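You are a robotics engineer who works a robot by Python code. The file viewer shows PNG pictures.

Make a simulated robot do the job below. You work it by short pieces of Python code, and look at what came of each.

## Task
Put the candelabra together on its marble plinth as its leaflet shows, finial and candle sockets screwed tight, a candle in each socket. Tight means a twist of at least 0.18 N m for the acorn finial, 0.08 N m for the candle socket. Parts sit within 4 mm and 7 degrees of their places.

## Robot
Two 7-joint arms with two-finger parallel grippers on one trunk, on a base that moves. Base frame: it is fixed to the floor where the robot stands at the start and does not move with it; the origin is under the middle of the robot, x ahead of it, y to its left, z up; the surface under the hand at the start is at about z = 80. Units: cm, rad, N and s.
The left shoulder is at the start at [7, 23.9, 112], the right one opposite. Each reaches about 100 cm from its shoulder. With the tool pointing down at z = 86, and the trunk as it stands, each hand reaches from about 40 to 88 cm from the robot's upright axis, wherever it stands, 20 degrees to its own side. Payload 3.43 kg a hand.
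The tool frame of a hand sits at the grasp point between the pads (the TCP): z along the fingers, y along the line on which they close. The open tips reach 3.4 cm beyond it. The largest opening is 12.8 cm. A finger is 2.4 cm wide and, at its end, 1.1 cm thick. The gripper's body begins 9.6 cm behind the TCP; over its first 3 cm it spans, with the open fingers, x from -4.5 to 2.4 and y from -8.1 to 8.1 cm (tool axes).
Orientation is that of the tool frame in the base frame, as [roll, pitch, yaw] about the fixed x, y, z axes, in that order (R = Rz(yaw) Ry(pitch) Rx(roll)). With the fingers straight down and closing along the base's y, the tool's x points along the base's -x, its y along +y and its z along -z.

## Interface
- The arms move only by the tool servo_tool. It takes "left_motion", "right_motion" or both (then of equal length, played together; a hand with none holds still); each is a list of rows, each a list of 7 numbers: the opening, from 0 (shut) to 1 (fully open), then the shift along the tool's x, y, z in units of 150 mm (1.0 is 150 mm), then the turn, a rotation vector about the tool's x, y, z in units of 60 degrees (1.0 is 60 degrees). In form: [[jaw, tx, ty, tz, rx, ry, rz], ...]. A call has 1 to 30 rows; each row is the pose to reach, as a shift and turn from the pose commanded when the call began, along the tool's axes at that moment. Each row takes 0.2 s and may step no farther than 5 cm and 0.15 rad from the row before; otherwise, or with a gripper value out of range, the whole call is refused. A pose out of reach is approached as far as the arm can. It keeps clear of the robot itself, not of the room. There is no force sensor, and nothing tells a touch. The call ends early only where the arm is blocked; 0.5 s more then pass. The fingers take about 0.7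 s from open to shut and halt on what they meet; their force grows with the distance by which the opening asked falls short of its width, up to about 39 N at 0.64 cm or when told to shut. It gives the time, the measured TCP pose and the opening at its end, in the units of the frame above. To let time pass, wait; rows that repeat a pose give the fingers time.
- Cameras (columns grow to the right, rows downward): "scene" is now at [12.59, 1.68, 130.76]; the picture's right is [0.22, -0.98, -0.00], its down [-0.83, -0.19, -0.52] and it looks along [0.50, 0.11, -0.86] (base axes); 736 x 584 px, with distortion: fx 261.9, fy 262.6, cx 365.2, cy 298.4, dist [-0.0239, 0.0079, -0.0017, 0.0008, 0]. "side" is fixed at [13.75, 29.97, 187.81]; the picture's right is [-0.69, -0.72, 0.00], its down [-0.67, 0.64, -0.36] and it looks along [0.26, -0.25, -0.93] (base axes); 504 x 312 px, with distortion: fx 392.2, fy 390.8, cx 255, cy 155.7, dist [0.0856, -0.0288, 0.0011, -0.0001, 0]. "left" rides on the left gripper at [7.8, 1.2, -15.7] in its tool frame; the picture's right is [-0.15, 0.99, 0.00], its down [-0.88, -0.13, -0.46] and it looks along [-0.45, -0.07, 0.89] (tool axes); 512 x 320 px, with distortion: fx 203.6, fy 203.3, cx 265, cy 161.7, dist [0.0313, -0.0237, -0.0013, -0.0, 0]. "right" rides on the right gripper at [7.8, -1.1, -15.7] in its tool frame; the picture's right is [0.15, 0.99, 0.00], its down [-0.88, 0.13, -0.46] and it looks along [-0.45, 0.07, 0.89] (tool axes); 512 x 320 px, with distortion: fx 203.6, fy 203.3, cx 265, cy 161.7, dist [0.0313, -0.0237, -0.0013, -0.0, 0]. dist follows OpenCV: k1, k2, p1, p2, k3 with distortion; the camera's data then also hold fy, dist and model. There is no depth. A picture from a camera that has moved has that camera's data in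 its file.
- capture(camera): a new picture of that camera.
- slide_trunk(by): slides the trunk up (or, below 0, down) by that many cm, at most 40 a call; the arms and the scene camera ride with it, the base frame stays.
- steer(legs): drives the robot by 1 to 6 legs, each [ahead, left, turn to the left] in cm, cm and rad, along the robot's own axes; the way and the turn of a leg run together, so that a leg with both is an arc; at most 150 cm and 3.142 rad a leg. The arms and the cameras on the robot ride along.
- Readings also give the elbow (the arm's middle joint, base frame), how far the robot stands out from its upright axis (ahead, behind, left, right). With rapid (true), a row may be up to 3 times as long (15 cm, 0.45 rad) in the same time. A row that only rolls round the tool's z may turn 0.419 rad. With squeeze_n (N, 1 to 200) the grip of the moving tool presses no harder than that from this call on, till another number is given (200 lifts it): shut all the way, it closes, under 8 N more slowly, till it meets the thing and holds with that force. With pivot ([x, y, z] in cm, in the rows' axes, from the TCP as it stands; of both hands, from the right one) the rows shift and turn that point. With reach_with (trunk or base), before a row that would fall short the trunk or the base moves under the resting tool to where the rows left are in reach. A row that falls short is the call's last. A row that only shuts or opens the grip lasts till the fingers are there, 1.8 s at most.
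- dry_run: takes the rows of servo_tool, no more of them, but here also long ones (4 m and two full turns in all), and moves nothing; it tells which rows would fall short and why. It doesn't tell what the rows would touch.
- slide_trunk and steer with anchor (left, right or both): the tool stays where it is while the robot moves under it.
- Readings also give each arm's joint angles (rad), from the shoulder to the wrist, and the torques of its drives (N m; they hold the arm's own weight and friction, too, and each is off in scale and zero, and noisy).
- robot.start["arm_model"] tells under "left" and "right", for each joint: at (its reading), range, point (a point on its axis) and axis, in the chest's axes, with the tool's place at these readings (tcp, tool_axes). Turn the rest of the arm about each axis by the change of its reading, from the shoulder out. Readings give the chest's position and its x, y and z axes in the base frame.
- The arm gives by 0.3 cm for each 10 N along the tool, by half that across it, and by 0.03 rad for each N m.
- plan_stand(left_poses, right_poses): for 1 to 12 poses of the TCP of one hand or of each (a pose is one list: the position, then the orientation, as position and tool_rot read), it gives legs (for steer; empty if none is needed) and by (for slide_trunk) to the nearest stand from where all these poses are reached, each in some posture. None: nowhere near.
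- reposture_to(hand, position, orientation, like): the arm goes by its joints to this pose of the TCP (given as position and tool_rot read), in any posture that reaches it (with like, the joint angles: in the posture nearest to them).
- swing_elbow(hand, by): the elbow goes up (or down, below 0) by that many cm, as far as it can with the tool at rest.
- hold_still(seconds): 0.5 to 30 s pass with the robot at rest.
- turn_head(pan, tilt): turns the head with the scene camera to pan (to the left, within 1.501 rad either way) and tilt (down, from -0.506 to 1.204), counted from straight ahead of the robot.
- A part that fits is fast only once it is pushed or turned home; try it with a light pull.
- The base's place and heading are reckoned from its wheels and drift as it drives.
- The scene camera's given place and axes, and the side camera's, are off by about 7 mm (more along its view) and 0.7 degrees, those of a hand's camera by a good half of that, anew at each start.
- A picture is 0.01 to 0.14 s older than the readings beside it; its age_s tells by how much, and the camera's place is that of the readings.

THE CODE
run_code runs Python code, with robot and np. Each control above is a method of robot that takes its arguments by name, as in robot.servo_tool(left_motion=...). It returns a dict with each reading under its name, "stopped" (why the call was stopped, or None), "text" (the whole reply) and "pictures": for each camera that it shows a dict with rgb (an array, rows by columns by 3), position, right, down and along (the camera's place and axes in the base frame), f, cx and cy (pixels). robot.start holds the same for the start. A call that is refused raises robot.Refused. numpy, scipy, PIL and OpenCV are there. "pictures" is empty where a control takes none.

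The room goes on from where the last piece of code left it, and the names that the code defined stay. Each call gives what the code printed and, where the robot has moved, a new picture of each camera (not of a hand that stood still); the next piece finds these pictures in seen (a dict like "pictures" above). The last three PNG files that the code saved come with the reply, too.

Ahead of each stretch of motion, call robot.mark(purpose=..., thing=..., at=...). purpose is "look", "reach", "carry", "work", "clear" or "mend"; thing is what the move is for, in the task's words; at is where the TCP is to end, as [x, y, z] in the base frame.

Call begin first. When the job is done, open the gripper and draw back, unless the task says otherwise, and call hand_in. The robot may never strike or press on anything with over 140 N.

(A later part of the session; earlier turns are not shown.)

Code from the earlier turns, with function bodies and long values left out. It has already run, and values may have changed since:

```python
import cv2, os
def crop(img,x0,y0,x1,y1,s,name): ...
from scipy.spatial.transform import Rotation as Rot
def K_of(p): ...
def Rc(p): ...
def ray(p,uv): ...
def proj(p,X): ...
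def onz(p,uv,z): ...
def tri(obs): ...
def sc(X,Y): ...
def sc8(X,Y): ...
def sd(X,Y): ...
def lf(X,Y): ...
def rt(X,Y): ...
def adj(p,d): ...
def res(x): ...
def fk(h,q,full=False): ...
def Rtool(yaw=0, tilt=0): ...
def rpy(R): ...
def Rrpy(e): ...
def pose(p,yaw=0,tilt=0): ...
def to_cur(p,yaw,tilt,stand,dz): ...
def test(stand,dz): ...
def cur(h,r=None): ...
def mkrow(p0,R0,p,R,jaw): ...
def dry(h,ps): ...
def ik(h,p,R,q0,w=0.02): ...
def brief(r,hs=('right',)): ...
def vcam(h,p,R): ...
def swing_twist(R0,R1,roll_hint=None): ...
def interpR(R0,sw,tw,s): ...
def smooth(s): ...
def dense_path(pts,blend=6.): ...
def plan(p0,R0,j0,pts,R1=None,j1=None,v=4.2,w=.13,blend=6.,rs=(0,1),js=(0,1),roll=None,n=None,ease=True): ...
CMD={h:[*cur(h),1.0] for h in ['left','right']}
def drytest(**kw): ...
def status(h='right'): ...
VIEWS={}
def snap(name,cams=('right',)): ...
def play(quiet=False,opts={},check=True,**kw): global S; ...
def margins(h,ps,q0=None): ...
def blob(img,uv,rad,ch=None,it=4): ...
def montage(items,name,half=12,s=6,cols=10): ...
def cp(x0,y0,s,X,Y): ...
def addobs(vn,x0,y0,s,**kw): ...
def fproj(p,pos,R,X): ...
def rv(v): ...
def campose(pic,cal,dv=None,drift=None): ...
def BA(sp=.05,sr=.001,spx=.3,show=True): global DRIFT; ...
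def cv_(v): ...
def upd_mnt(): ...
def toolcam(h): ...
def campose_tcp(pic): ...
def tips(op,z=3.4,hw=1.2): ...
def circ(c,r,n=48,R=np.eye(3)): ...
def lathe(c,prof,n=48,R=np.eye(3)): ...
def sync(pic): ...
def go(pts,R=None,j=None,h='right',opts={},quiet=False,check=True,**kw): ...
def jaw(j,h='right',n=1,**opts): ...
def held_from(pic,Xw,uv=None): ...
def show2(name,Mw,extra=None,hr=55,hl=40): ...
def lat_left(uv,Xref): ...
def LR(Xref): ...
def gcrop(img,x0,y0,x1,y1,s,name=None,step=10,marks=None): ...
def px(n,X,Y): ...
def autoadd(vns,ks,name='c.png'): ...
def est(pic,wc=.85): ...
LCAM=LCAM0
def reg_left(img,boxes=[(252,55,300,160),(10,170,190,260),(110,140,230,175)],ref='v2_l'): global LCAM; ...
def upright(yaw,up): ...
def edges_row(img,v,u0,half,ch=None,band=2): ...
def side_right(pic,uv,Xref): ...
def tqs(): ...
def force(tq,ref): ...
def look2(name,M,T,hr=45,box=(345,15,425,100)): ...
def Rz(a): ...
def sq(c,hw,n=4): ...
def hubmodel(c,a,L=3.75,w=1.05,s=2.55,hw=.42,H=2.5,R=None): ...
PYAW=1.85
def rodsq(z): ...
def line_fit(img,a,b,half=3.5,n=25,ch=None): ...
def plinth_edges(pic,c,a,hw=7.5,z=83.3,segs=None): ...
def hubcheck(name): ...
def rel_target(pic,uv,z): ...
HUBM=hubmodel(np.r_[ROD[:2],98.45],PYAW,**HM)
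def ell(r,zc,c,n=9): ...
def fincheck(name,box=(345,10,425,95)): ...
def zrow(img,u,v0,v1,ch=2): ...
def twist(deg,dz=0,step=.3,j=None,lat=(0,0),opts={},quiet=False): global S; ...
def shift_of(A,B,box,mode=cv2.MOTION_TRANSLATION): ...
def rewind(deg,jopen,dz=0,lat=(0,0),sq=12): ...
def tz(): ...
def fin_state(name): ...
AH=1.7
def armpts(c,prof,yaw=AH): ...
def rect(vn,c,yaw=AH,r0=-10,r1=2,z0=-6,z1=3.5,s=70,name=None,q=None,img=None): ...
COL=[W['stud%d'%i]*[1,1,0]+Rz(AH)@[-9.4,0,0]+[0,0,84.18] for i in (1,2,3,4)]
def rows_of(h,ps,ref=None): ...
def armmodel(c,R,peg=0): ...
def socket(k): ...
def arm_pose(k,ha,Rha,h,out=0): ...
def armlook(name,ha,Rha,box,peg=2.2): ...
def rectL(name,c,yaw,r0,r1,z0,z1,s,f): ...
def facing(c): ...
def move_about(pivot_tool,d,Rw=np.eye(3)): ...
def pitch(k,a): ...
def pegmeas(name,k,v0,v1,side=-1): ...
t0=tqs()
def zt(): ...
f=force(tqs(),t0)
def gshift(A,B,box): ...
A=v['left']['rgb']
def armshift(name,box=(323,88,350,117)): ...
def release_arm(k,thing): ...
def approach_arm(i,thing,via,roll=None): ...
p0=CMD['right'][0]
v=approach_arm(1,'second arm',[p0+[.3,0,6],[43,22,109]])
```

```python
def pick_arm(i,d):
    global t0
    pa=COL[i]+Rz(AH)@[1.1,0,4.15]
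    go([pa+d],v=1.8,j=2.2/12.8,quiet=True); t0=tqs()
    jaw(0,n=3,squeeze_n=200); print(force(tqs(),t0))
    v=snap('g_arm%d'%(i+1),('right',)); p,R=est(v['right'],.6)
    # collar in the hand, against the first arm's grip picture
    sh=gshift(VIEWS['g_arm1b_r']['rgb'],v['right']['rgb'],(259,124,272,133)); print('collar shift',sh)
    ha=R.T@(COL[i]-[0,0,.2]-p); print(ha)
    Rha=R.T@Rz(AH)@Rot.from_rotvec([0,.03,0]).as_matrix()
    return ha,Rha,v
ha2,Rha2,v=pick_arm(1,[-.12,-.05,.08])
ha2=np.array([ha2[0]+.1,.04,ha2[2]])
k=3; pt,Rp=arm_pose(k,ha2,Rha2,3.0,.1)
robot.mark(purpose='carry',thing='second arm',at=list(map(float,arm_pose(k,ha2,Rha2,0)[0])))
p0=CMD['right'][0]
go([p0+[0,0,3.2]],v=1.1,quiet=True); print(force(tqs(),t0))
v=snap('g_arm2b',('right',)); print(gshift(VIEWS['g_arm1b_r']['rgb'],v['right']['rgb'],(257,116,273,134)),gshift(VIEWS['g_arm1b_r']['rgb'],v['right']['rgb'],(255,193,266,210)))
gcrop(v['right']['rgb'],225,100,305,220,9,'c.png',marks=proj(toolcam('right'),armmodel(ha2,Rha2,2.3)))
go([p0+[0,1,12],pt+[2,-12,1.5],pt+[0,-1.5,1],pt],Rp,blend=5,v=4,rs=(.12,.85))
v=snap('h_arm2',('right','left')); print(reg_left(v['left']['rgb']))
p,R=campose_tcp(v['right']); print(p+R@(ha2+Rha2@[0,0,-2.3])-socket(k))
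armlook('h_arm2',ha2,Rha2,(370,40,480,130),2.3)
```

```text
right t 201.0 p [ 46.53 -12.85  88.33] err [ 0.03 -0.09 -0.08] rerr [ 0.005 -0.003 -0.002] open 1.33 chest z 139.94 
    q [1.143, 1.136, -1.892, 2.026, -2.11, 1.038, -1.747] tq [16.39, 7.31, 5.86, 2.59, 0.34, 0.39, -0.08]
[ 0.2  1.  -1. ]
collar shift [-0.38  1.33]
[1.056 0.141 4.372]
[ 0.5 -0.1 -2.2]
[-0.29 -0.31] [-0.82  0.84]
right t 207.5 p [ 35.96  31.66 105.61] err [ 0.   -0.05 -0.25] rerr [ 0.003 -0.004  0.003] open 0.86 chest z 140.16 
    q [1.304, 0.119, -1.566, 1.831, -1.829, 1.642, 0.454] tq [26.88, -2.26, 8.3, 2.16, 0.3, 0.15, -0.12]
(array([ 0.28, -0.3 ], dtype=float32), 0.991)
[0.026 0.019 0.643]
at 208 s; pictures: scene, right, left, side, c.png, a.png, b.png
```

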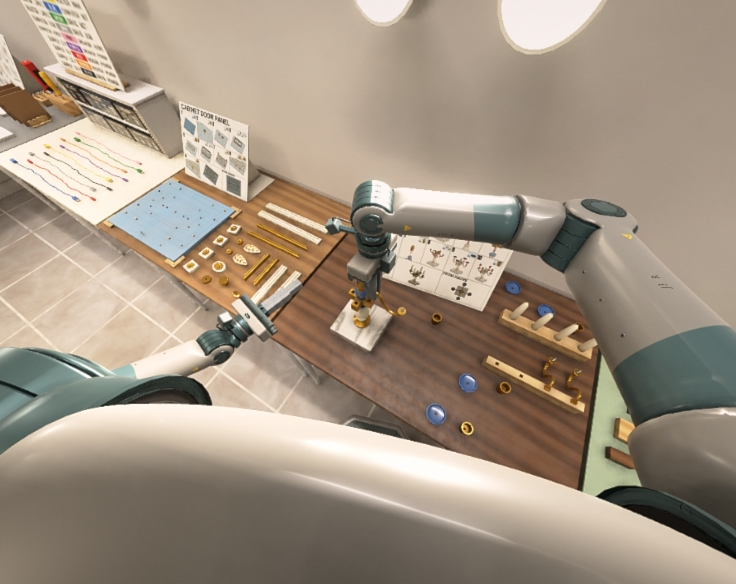

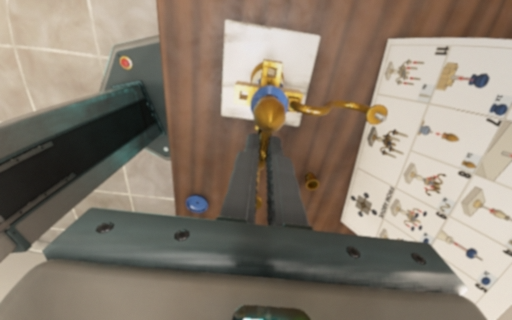

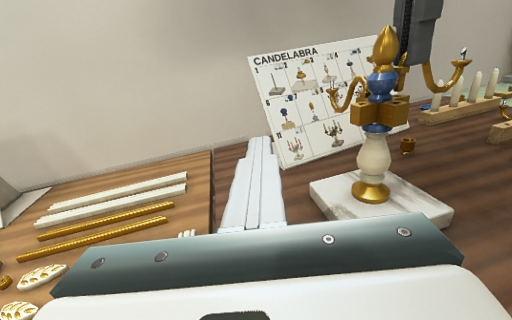

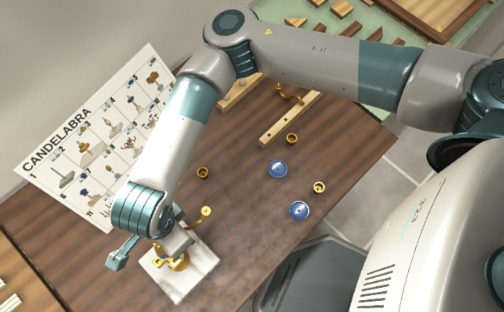

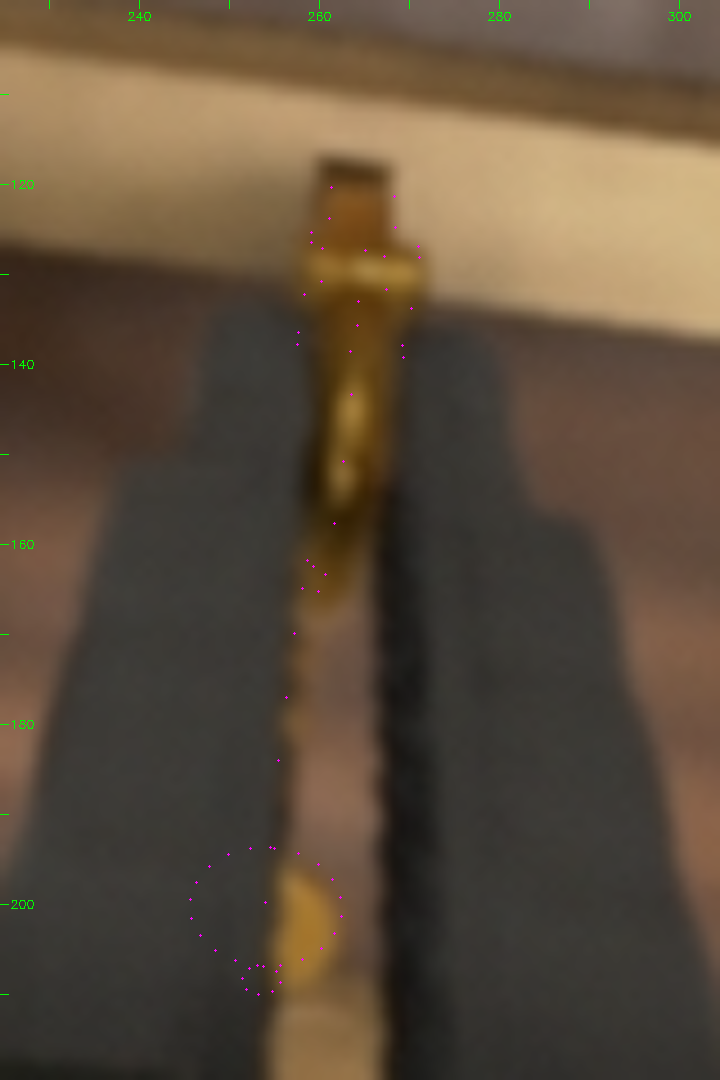

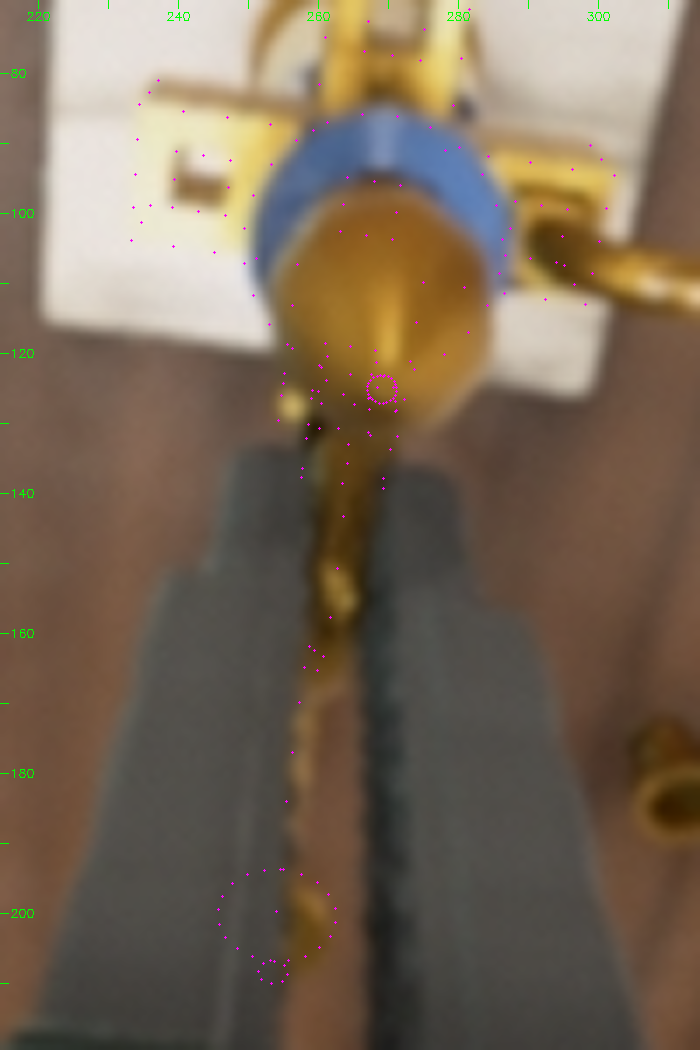

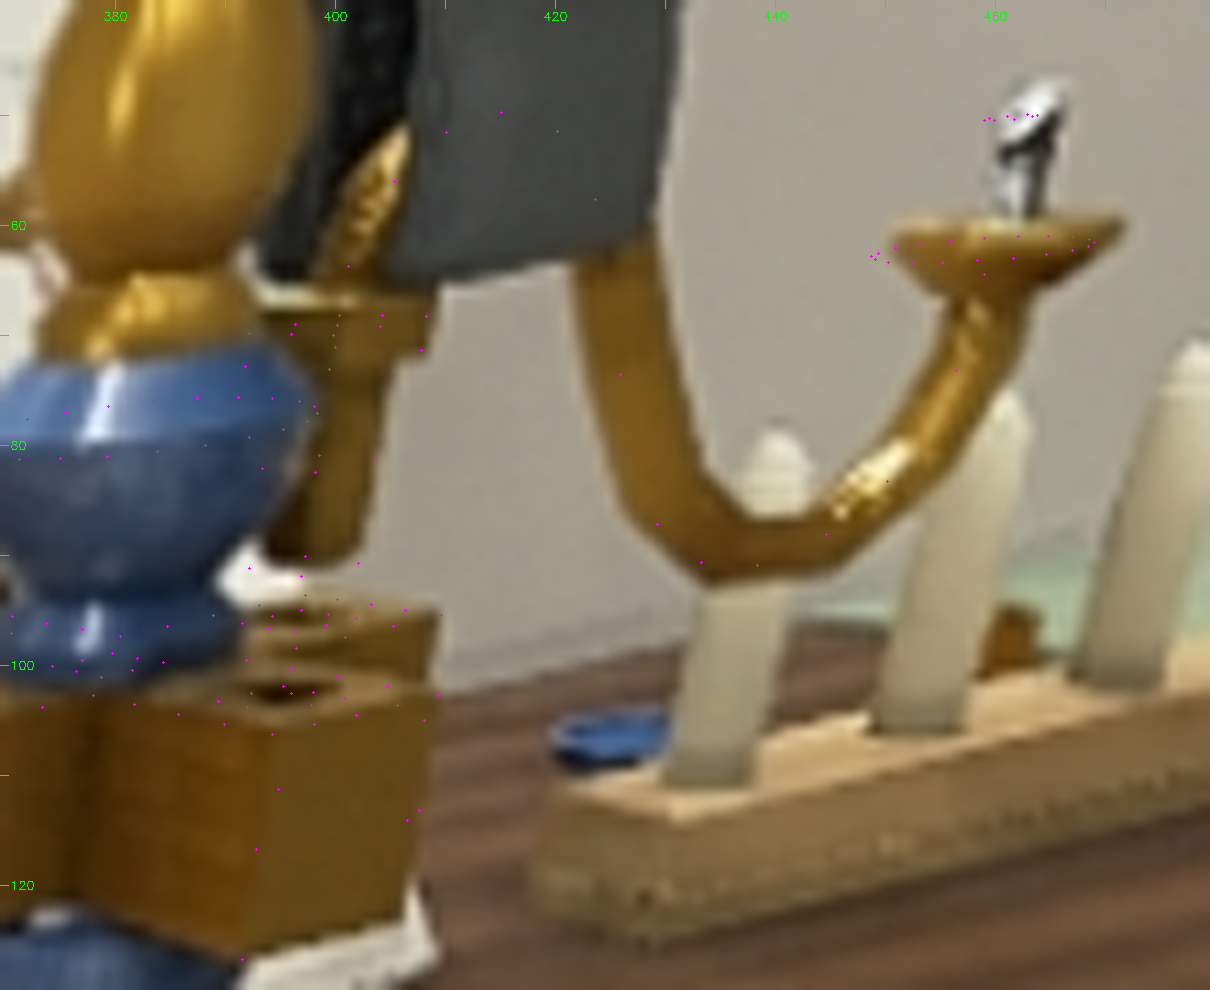

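```python
print(status())
print(ha2,Rha2)
print(CMD)
```

```text
right t 207.5 p [ 35.96  31.66 105.61] err [ 0.   -0.05 -0.25] rerr [ 0.003 -0.004  0.003] open 0.86 chest z 140.16 
    q [1.304, 0.119, -1.566, 1.831, -1.829, 1.642, 0.454] tq [26.88, -2.26, 8.3, 2.16, 0.3, 0.15, -0.12]
None
[1.156 0.04  4.372] [[-0.999  0.002 -0.033]
 [ 0.001  1.     0.004]
 [ 0.033  0.004 -0.999]]
{'left': [array([27.124, 53.16 , 98.036]), array([[-0.004, -0.208,  0.978],
       [-0.001, -0.978, -0.208],
       [ 1.   , -0.002,  0.004]]), np.float64(0.0)], 'right': [array([ 35.959,  31.709, 105.857]), array([[-0.031,  1.   ,  0.005],
       [ 0.999,  0.031, -0.033],
       [-0.033,  0.004, -0.999]]), np.float64(0.0)]}
at 208 s; pictures: none, as the robot has not moved
```

```python
v=snap('chk2',('right','left','scene'))
from PIL import Image
for c in ['right','left','scene']:
    im=Image.fromarray(v[c]['rgb']); im=im.resize((im.width*2,im.height*2),Image.LANCZOS); im.save(c+'.png')
print(tqs())
```

```text
[26.88 -2.26  8.3   2.16  0.3   0.15 -0.12]
at 208 s; pictures: right.png, left.png, scene.png
```

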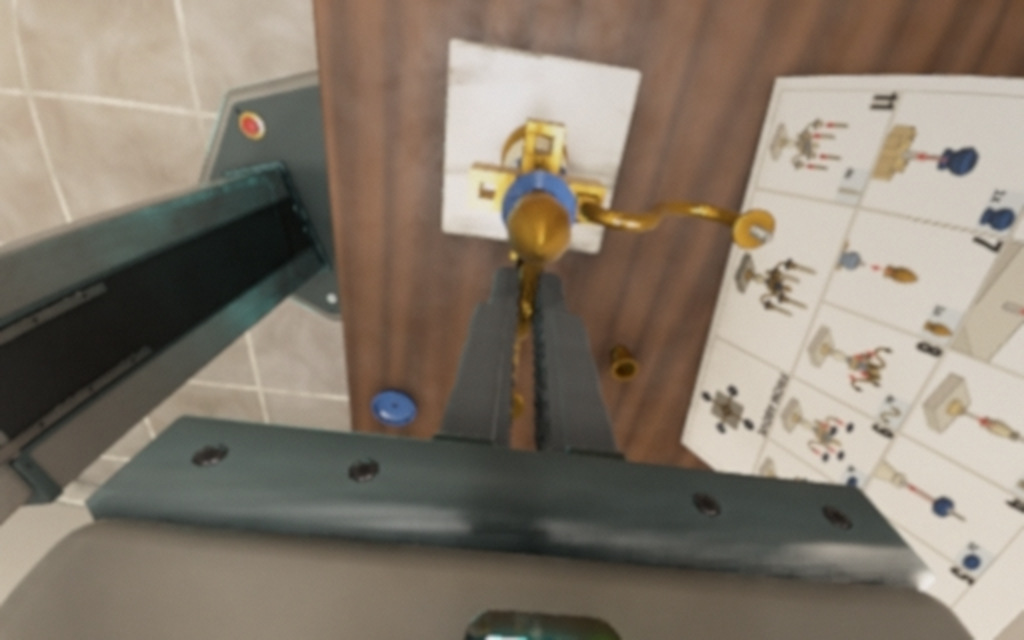

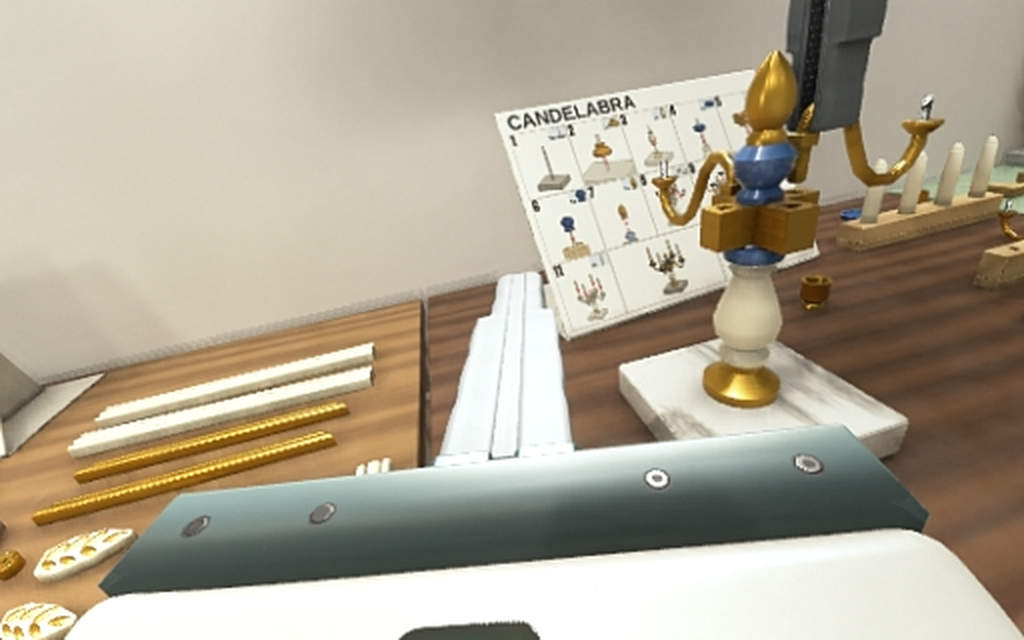

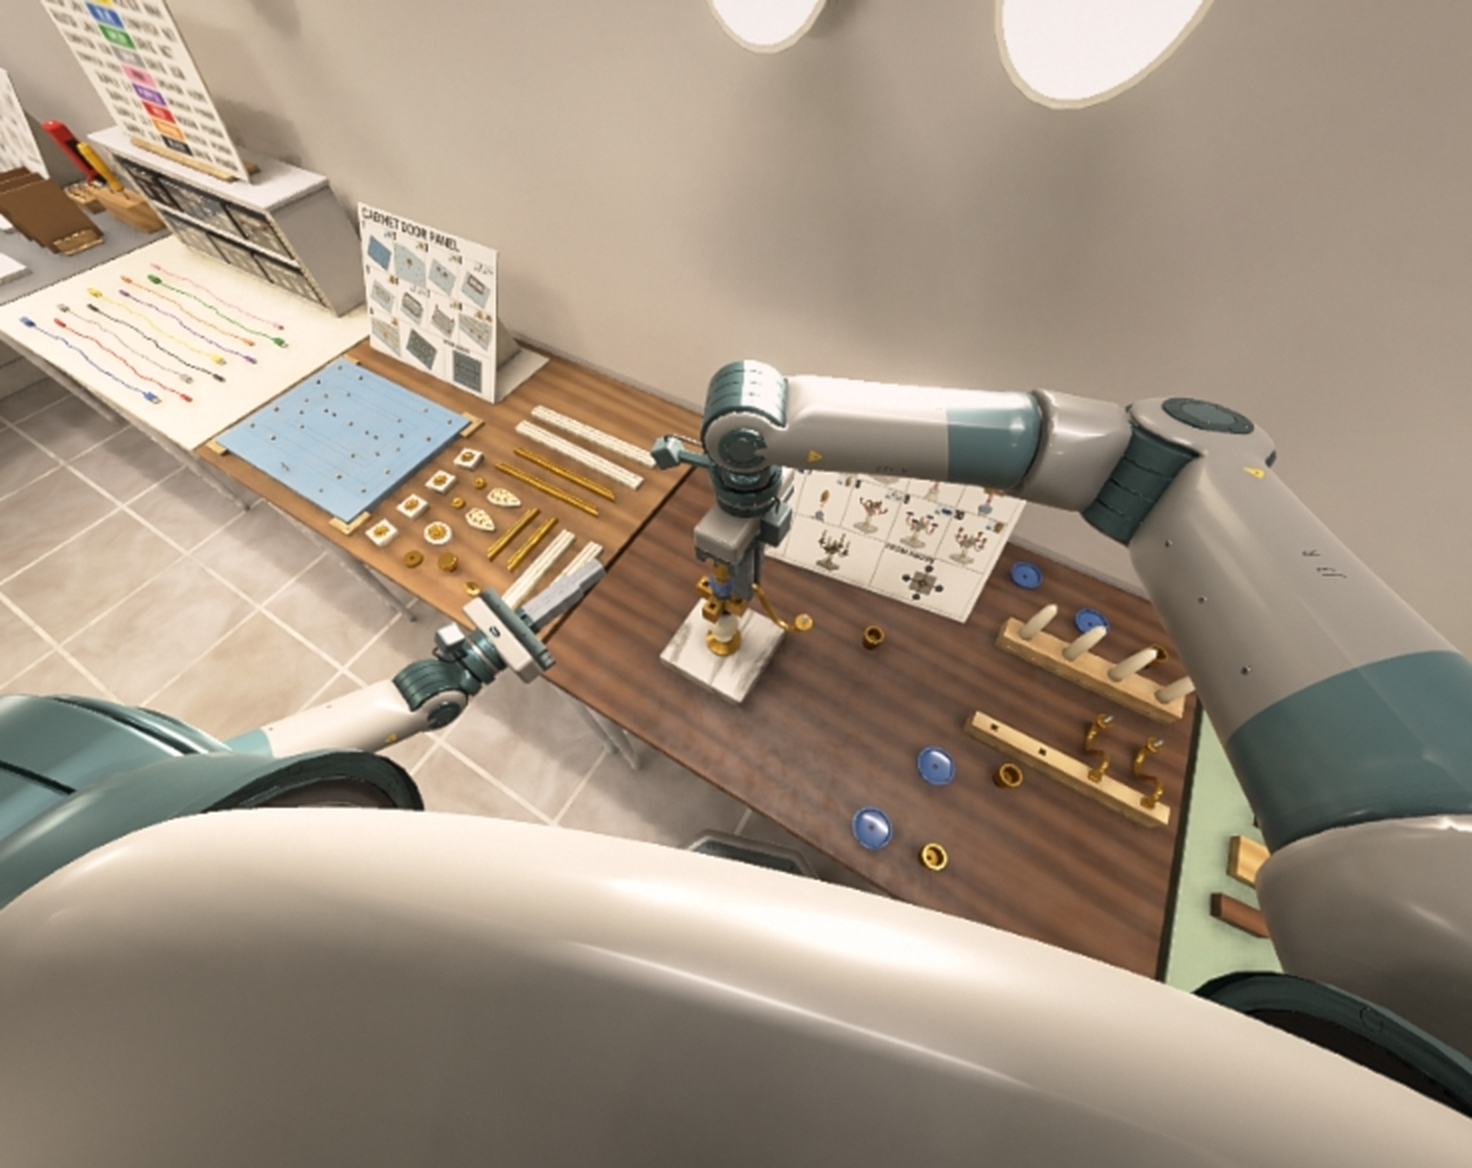

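```python
t0=tqs(); p0=CMD['right'][0].copy()
robot.mark(purpose='carry',thing='second arm',at=[35.96,31.7,102.9])
go([p0+[0.0,0,-1.1]],v=.4,ease=False)
print(force(tqs(),t0),zt())
v=snap('in2',('right','left')); print(reg_left(v['left']['rgb']))
armlook('in2',ha2,Rha2,(350,20,480,130))
```

```text
right t 208.5 p [ 35.89  31.54 104.78] err [-0.07 -0.17  0.02] rerr [ 0.001 -0.003  0.002] open 0.86 chest z 140.16 
    q [1.293, 0.117, -1.578, 1.822, -1.845, 1.634, 0.45] tq [26.01, -3.29, 8.19, 1.88, 0.39, -0.21, -0.07]
[ 0.9 -1.2  1.5] 104.78
(array([ 0.21, -0.29], dtype=float32), 0.992)
at 209 s; pictures: scene, right, side, a.png, b.png
```

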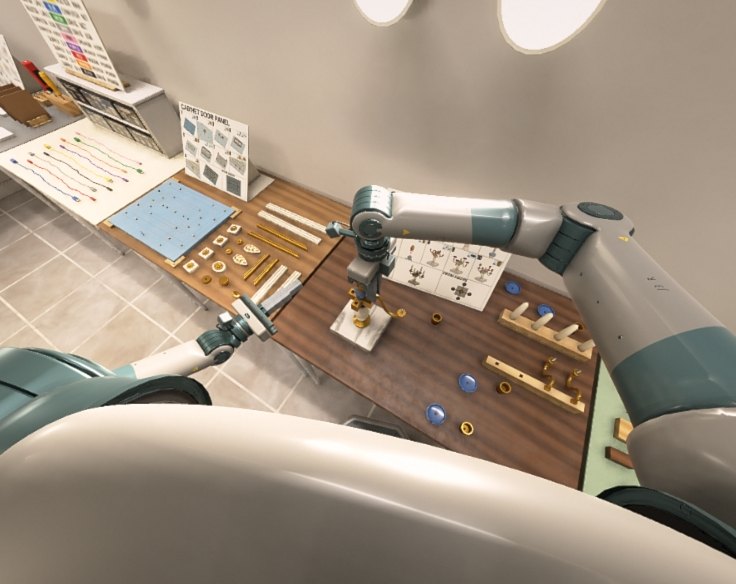

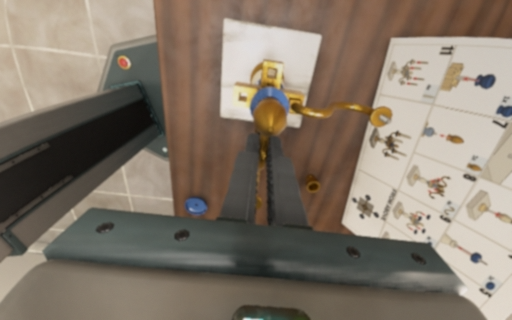

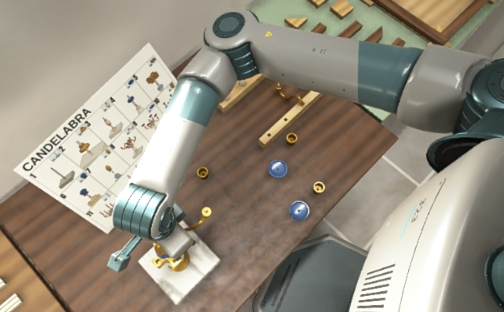

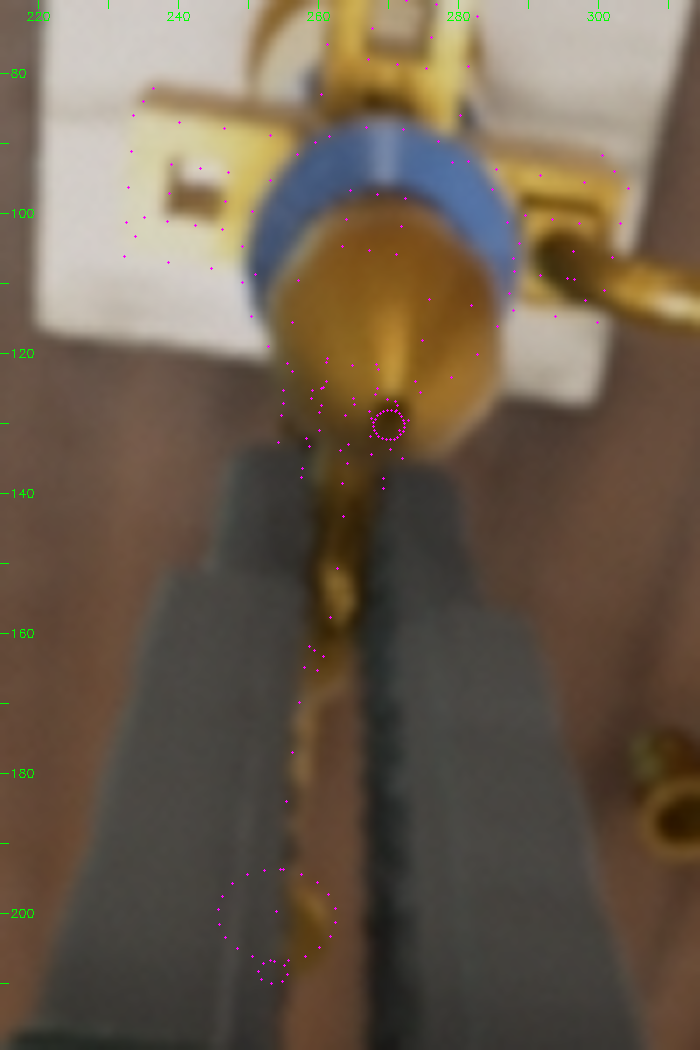

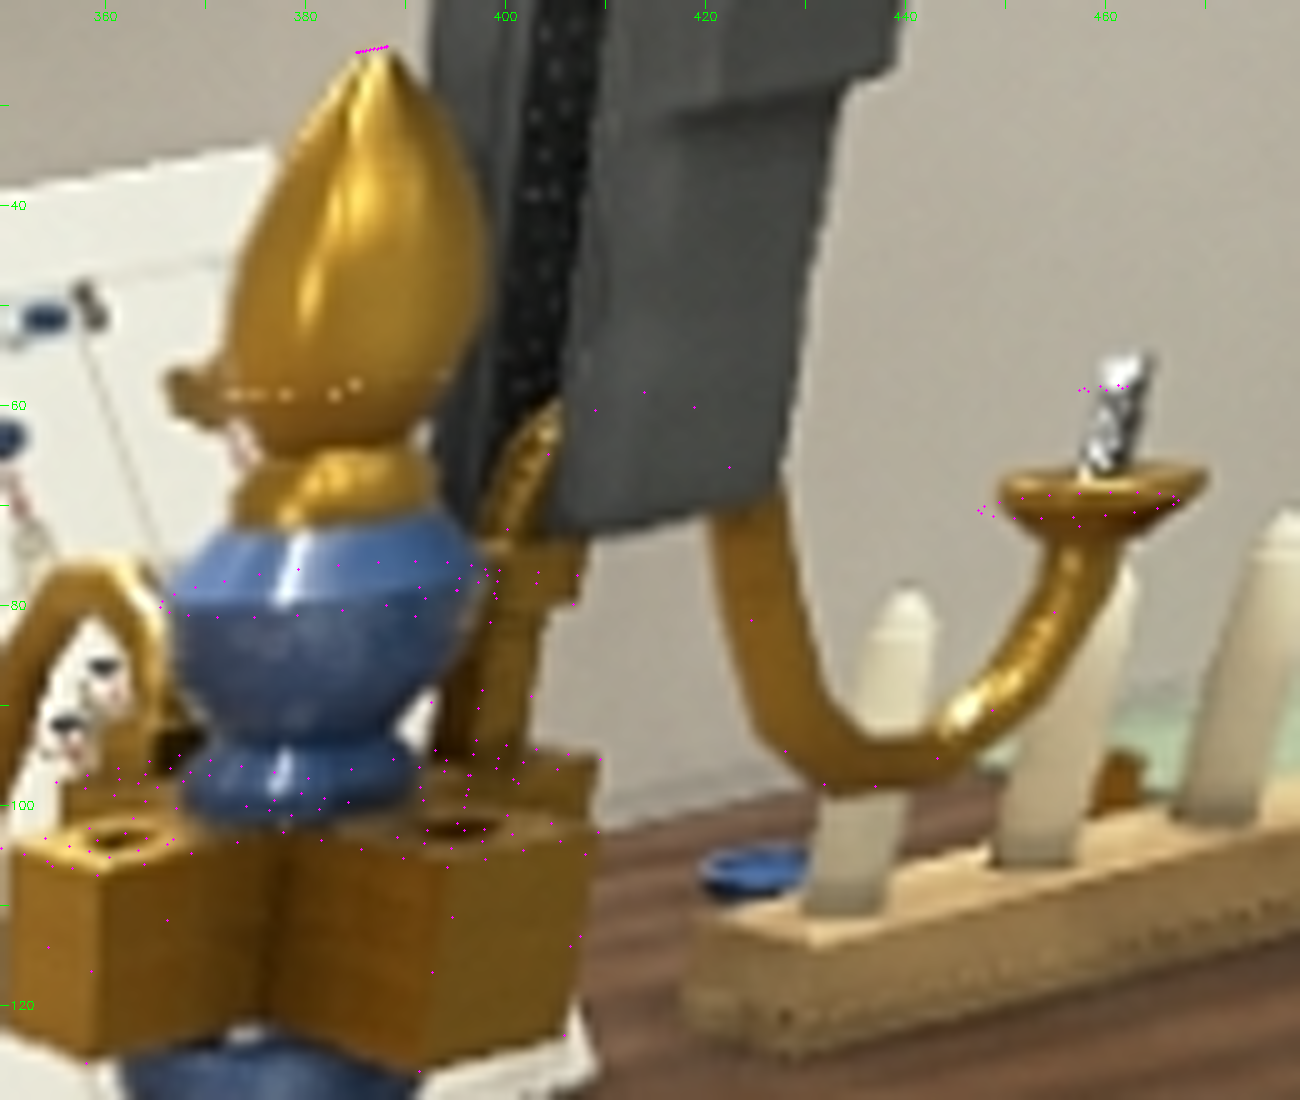

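```python
p0=CMD['right'][0].copy()
go([p0+[0.02,0.03,-.9]],v=.35,ease=False)
print(force(tqs(),t0),zt())
v=snap('in2b',('right','left')); print(reg_left(v['left']['rgb']))
armlook('in2b',ha2,Rha2,(350,20,480,130))
```

```text
right t 209.5 p [ 35.81  31.63 103.97] err [-0.17 -0.11  0.11] rerr [ 0.003 -0.002  0.002] open 0.86 chest z 140.16 
    q [1.281, 0.12, -1.585, 1.819, -1.857, 1.623, 0.445] tq [26.26, -1.45, 8.07, 2.0, 0.4, 0.19, -0.15]
[0.  0.4 1. ] 103.97
(array([ 0.3, -0.3], dtype=float32), 0.99)
at 210 s; pictures: scene, right, side, a.png, b.png
```

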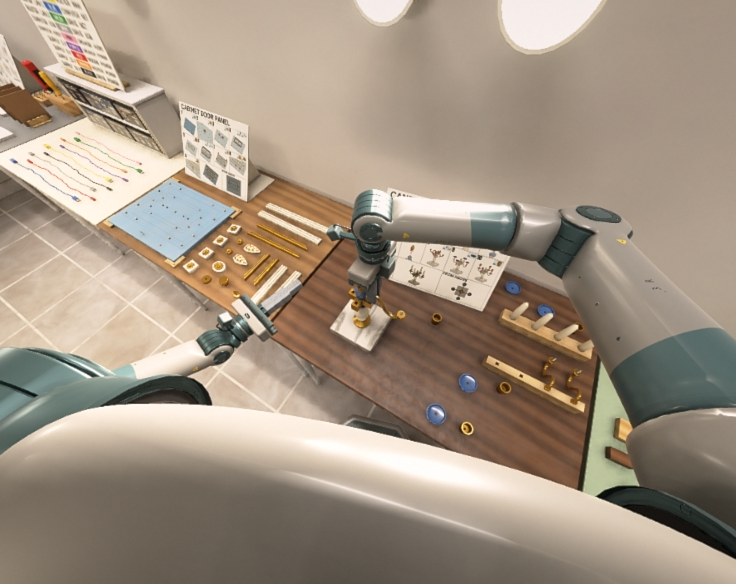

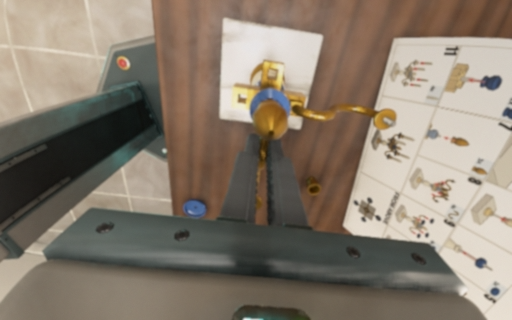

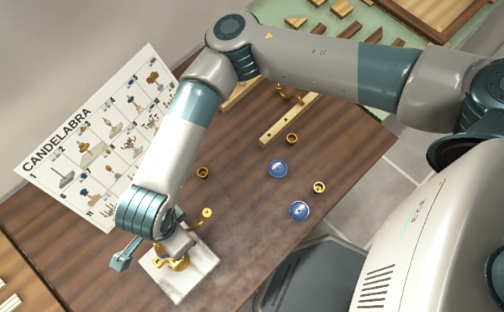

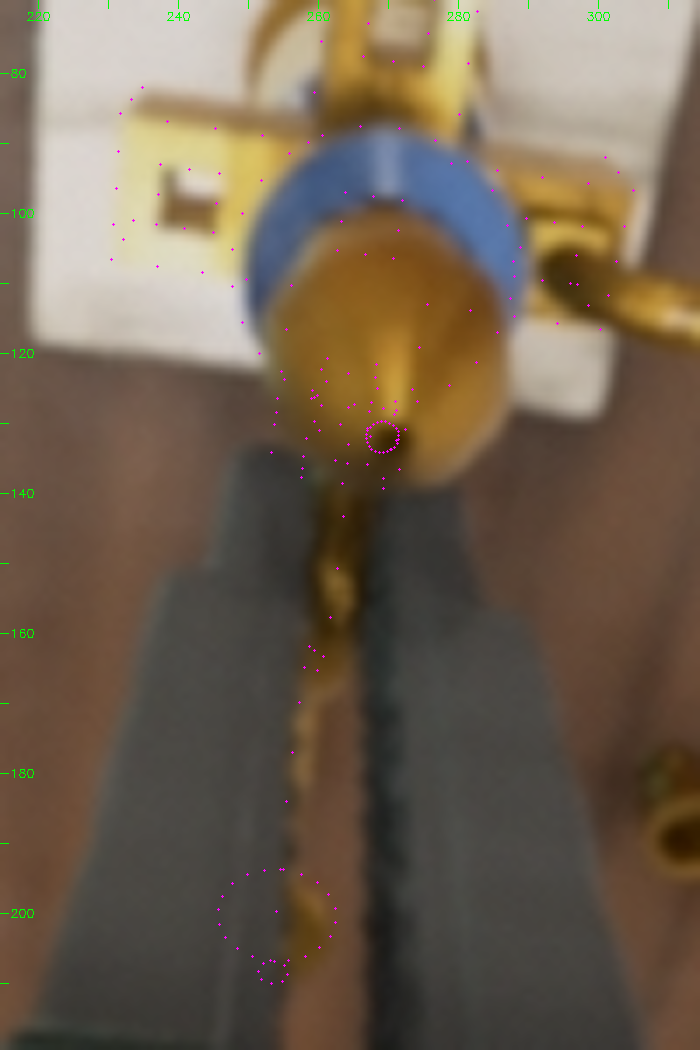

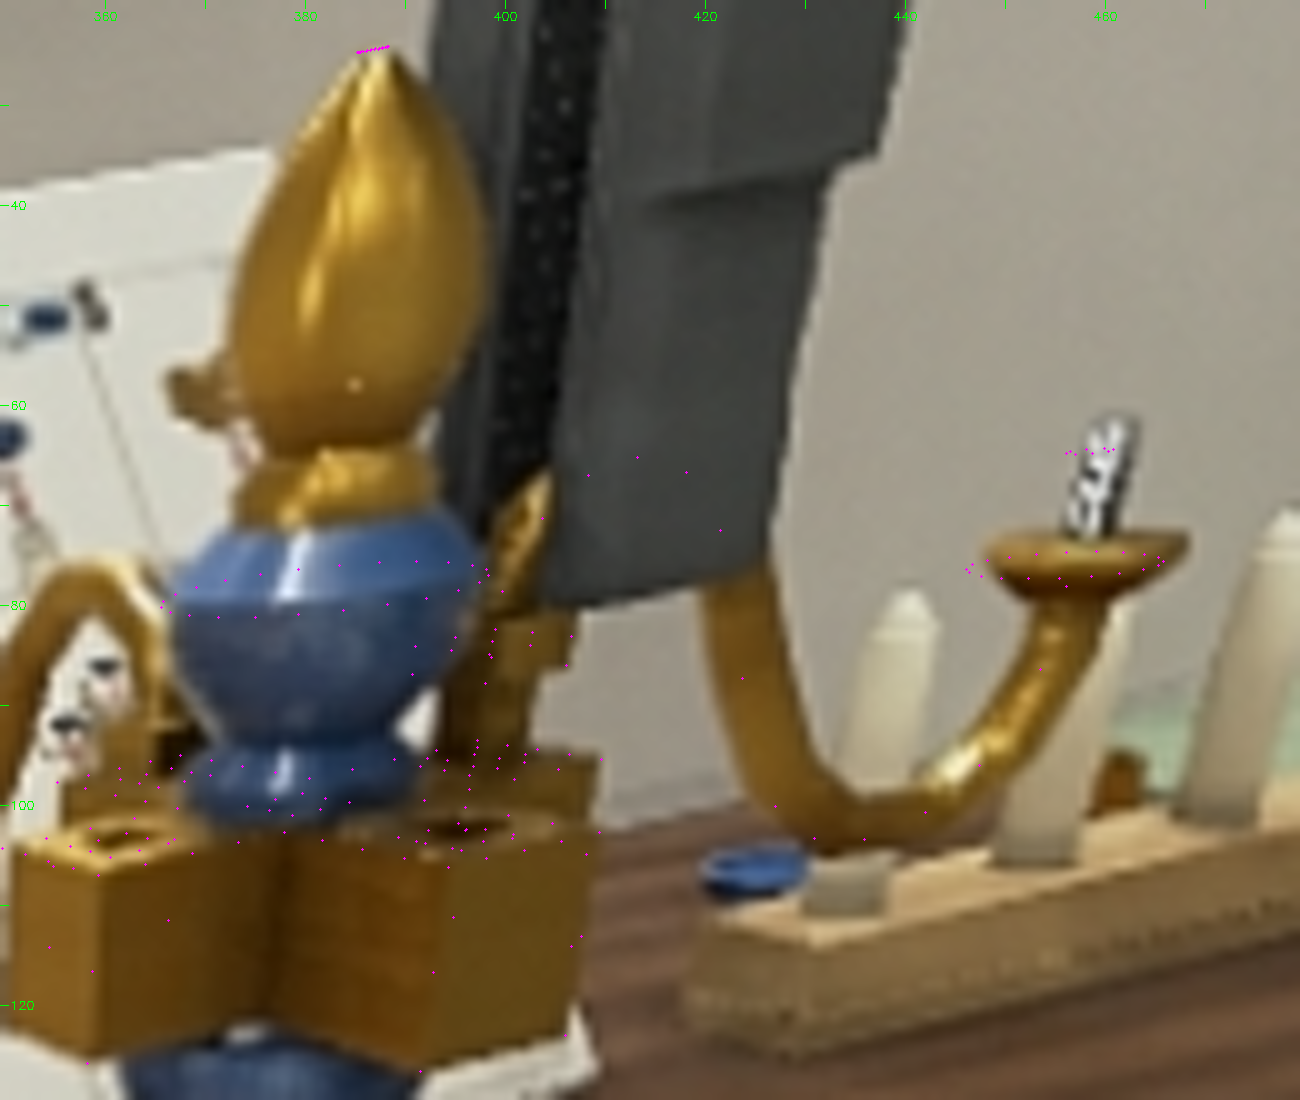

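```python
p0=CMD['right'][0].copy()
robot.mark(purpose='work',thing='second arm',at=[35.9,31.65,102.85])
go([[p0[0]-.03,p0[1]-.02,102.6]],v=.4,ease=False)
F=force(tqs(),t0); print(F,zt())
p0=CMD['right'][0].copy()
if np.linalg.norm(F[:2])<8:
    go([[p0[0]+.025*F[0],p0[1]+.025*F[1],101.7]],v=.35,ease=False)
    F=force(tqs(),t0); print(F,zt())
v=snap('in2c',('right','left')); print(reg_left(v['left']['rgb']))
armlook('in2c',ha2,Rha2,(350,20,480,130))
```

```text
right t 210.6 p [ 35.95  31.72 102.99] err [0.   0.   0.39] rerr [-0.005 -0.006  0.003] open 0.86 chest z 140.1 
    q [1.269, 0.113, -1.599, 1.799, -1.869, 1.616, 0.436] tq [23.87, -3.12, 6.05, 1.27, -0.03, -0.76, -0.07]
[ 0.4 -3.7  8.9] 102.99
right t 211.5 p [ 35.95  31.71 102.99] err [-0.01  0.08  1.29] rerr [-0.003 -0.008  0.004] open 0.86 chest z 140.23 
    q [1.269, 0.113, -1.599, 1.794, -1.873, 1.613, 0.429] tq [16.13, -0.45, -0.06, -1.53, -0.4, -1.38, -0.08]
[-0.8 -6.2 29.7] 102.99
(array([0.01, 0.02], dtype=float32), 0.996)
at 211 s; pictures: scene, right, left, side, a.png, b.png
```

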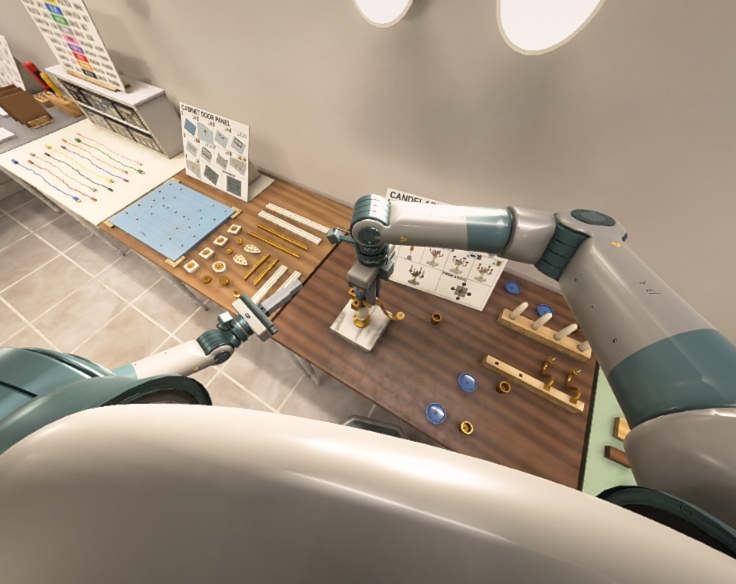

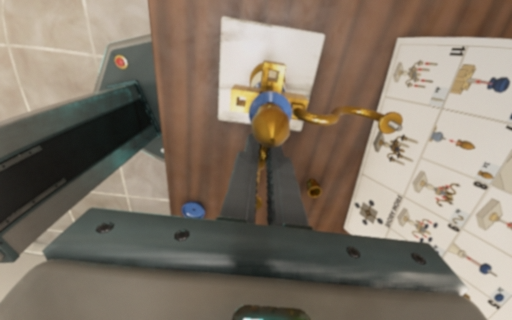

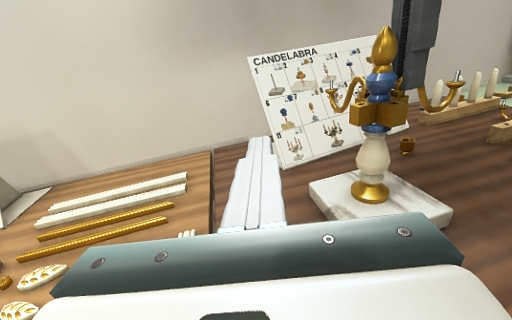

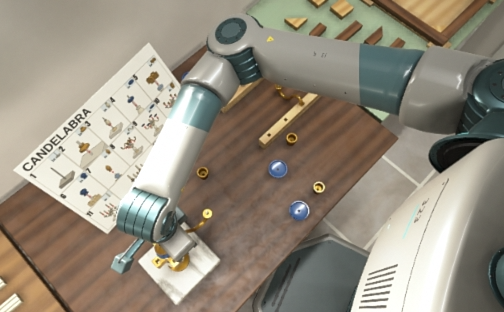

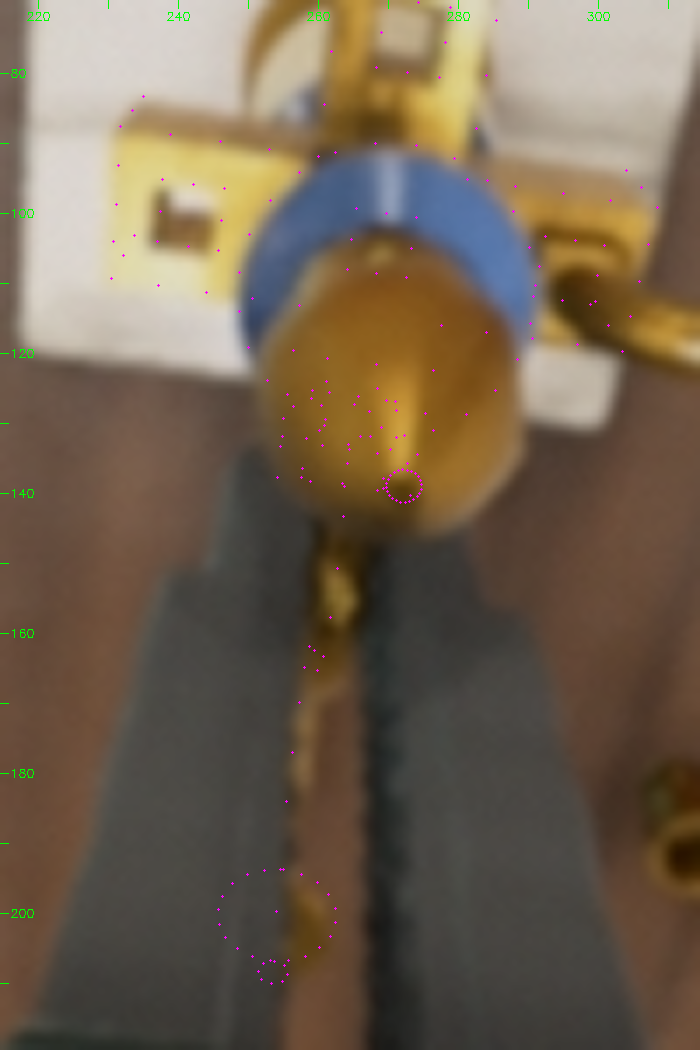

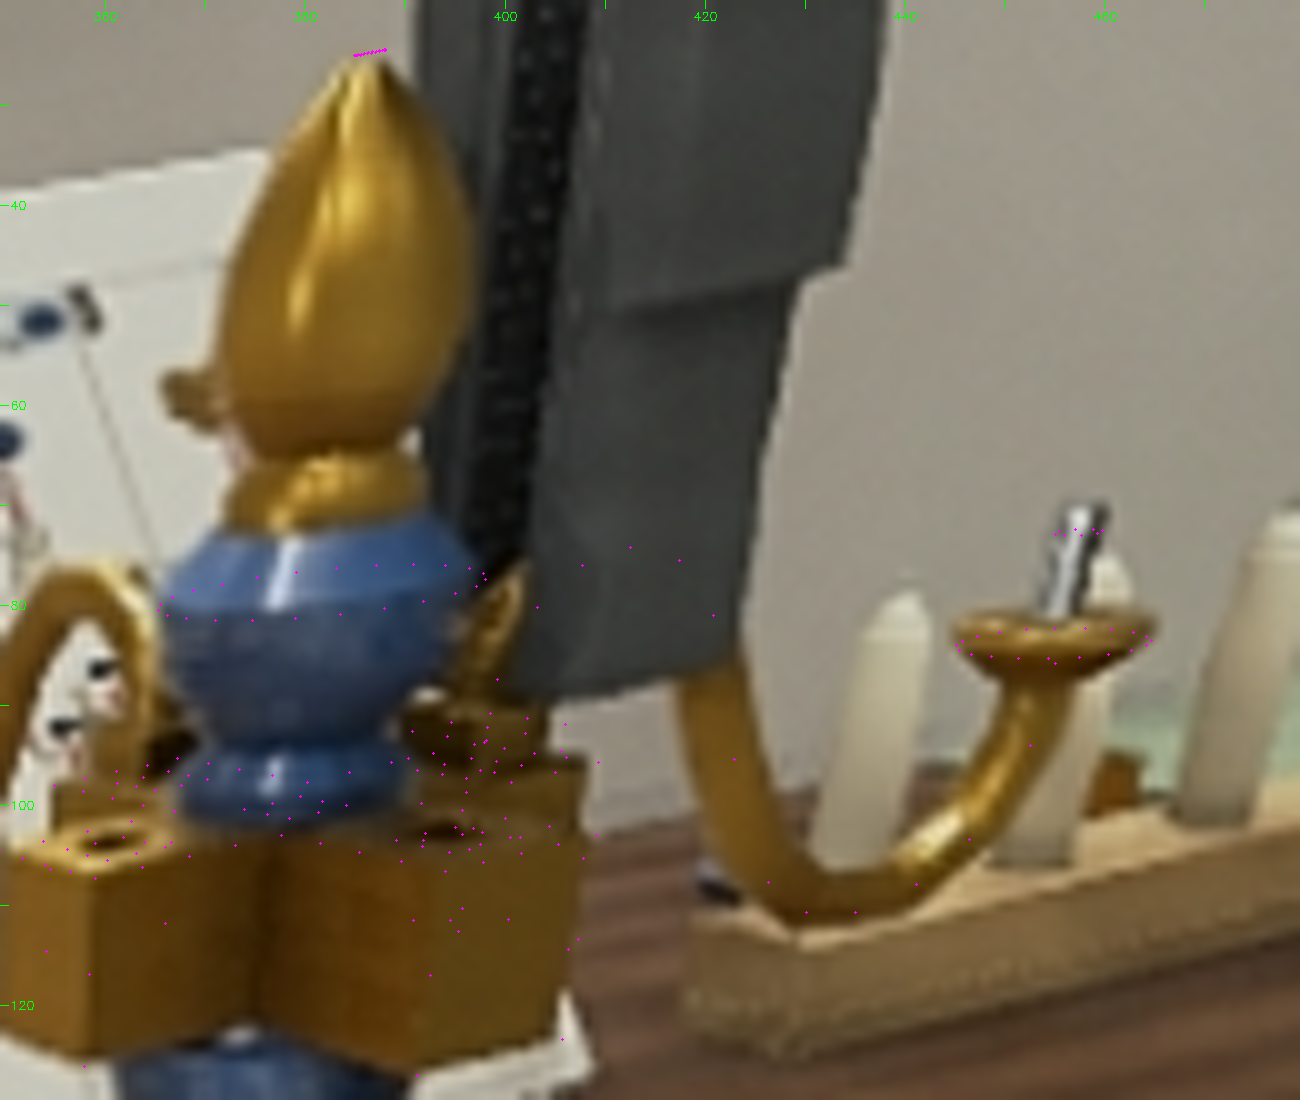

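```python
p0=CMD['right'][0].copy()
go([[p0[0]-.02,p0[1]-.06,103.3]],v=.6,ease=False)
F=force(tqs(),t0); print(F,zt())
v=snap('in2d',('right','left')); print(reg_left(v['left']['rgb']))
armlook('in2d',ha2,Rha2,(350,20,480,130))
```

```text
right t 212.3 p [ 35.96  31.7  103.  ] err [ 0.02  0.13 -0.3 ] rerr [-0.001 -0.002  0.005] open 0.86 chest z 140.11 
    q [1.271, 0.119, -1.597, 1.808, -1.871, 1.614, 0.44] tq [28.59, -0.98, 9.09, 3.1, 0.73, 0.76, 0.0]
[ 0.3  3.1 -4.9] 103.0
(array([ 0.63, -0.49], dtype=float32), 0.985)
at 212 s; pictures: scene, left, side, a.png, b.png
```

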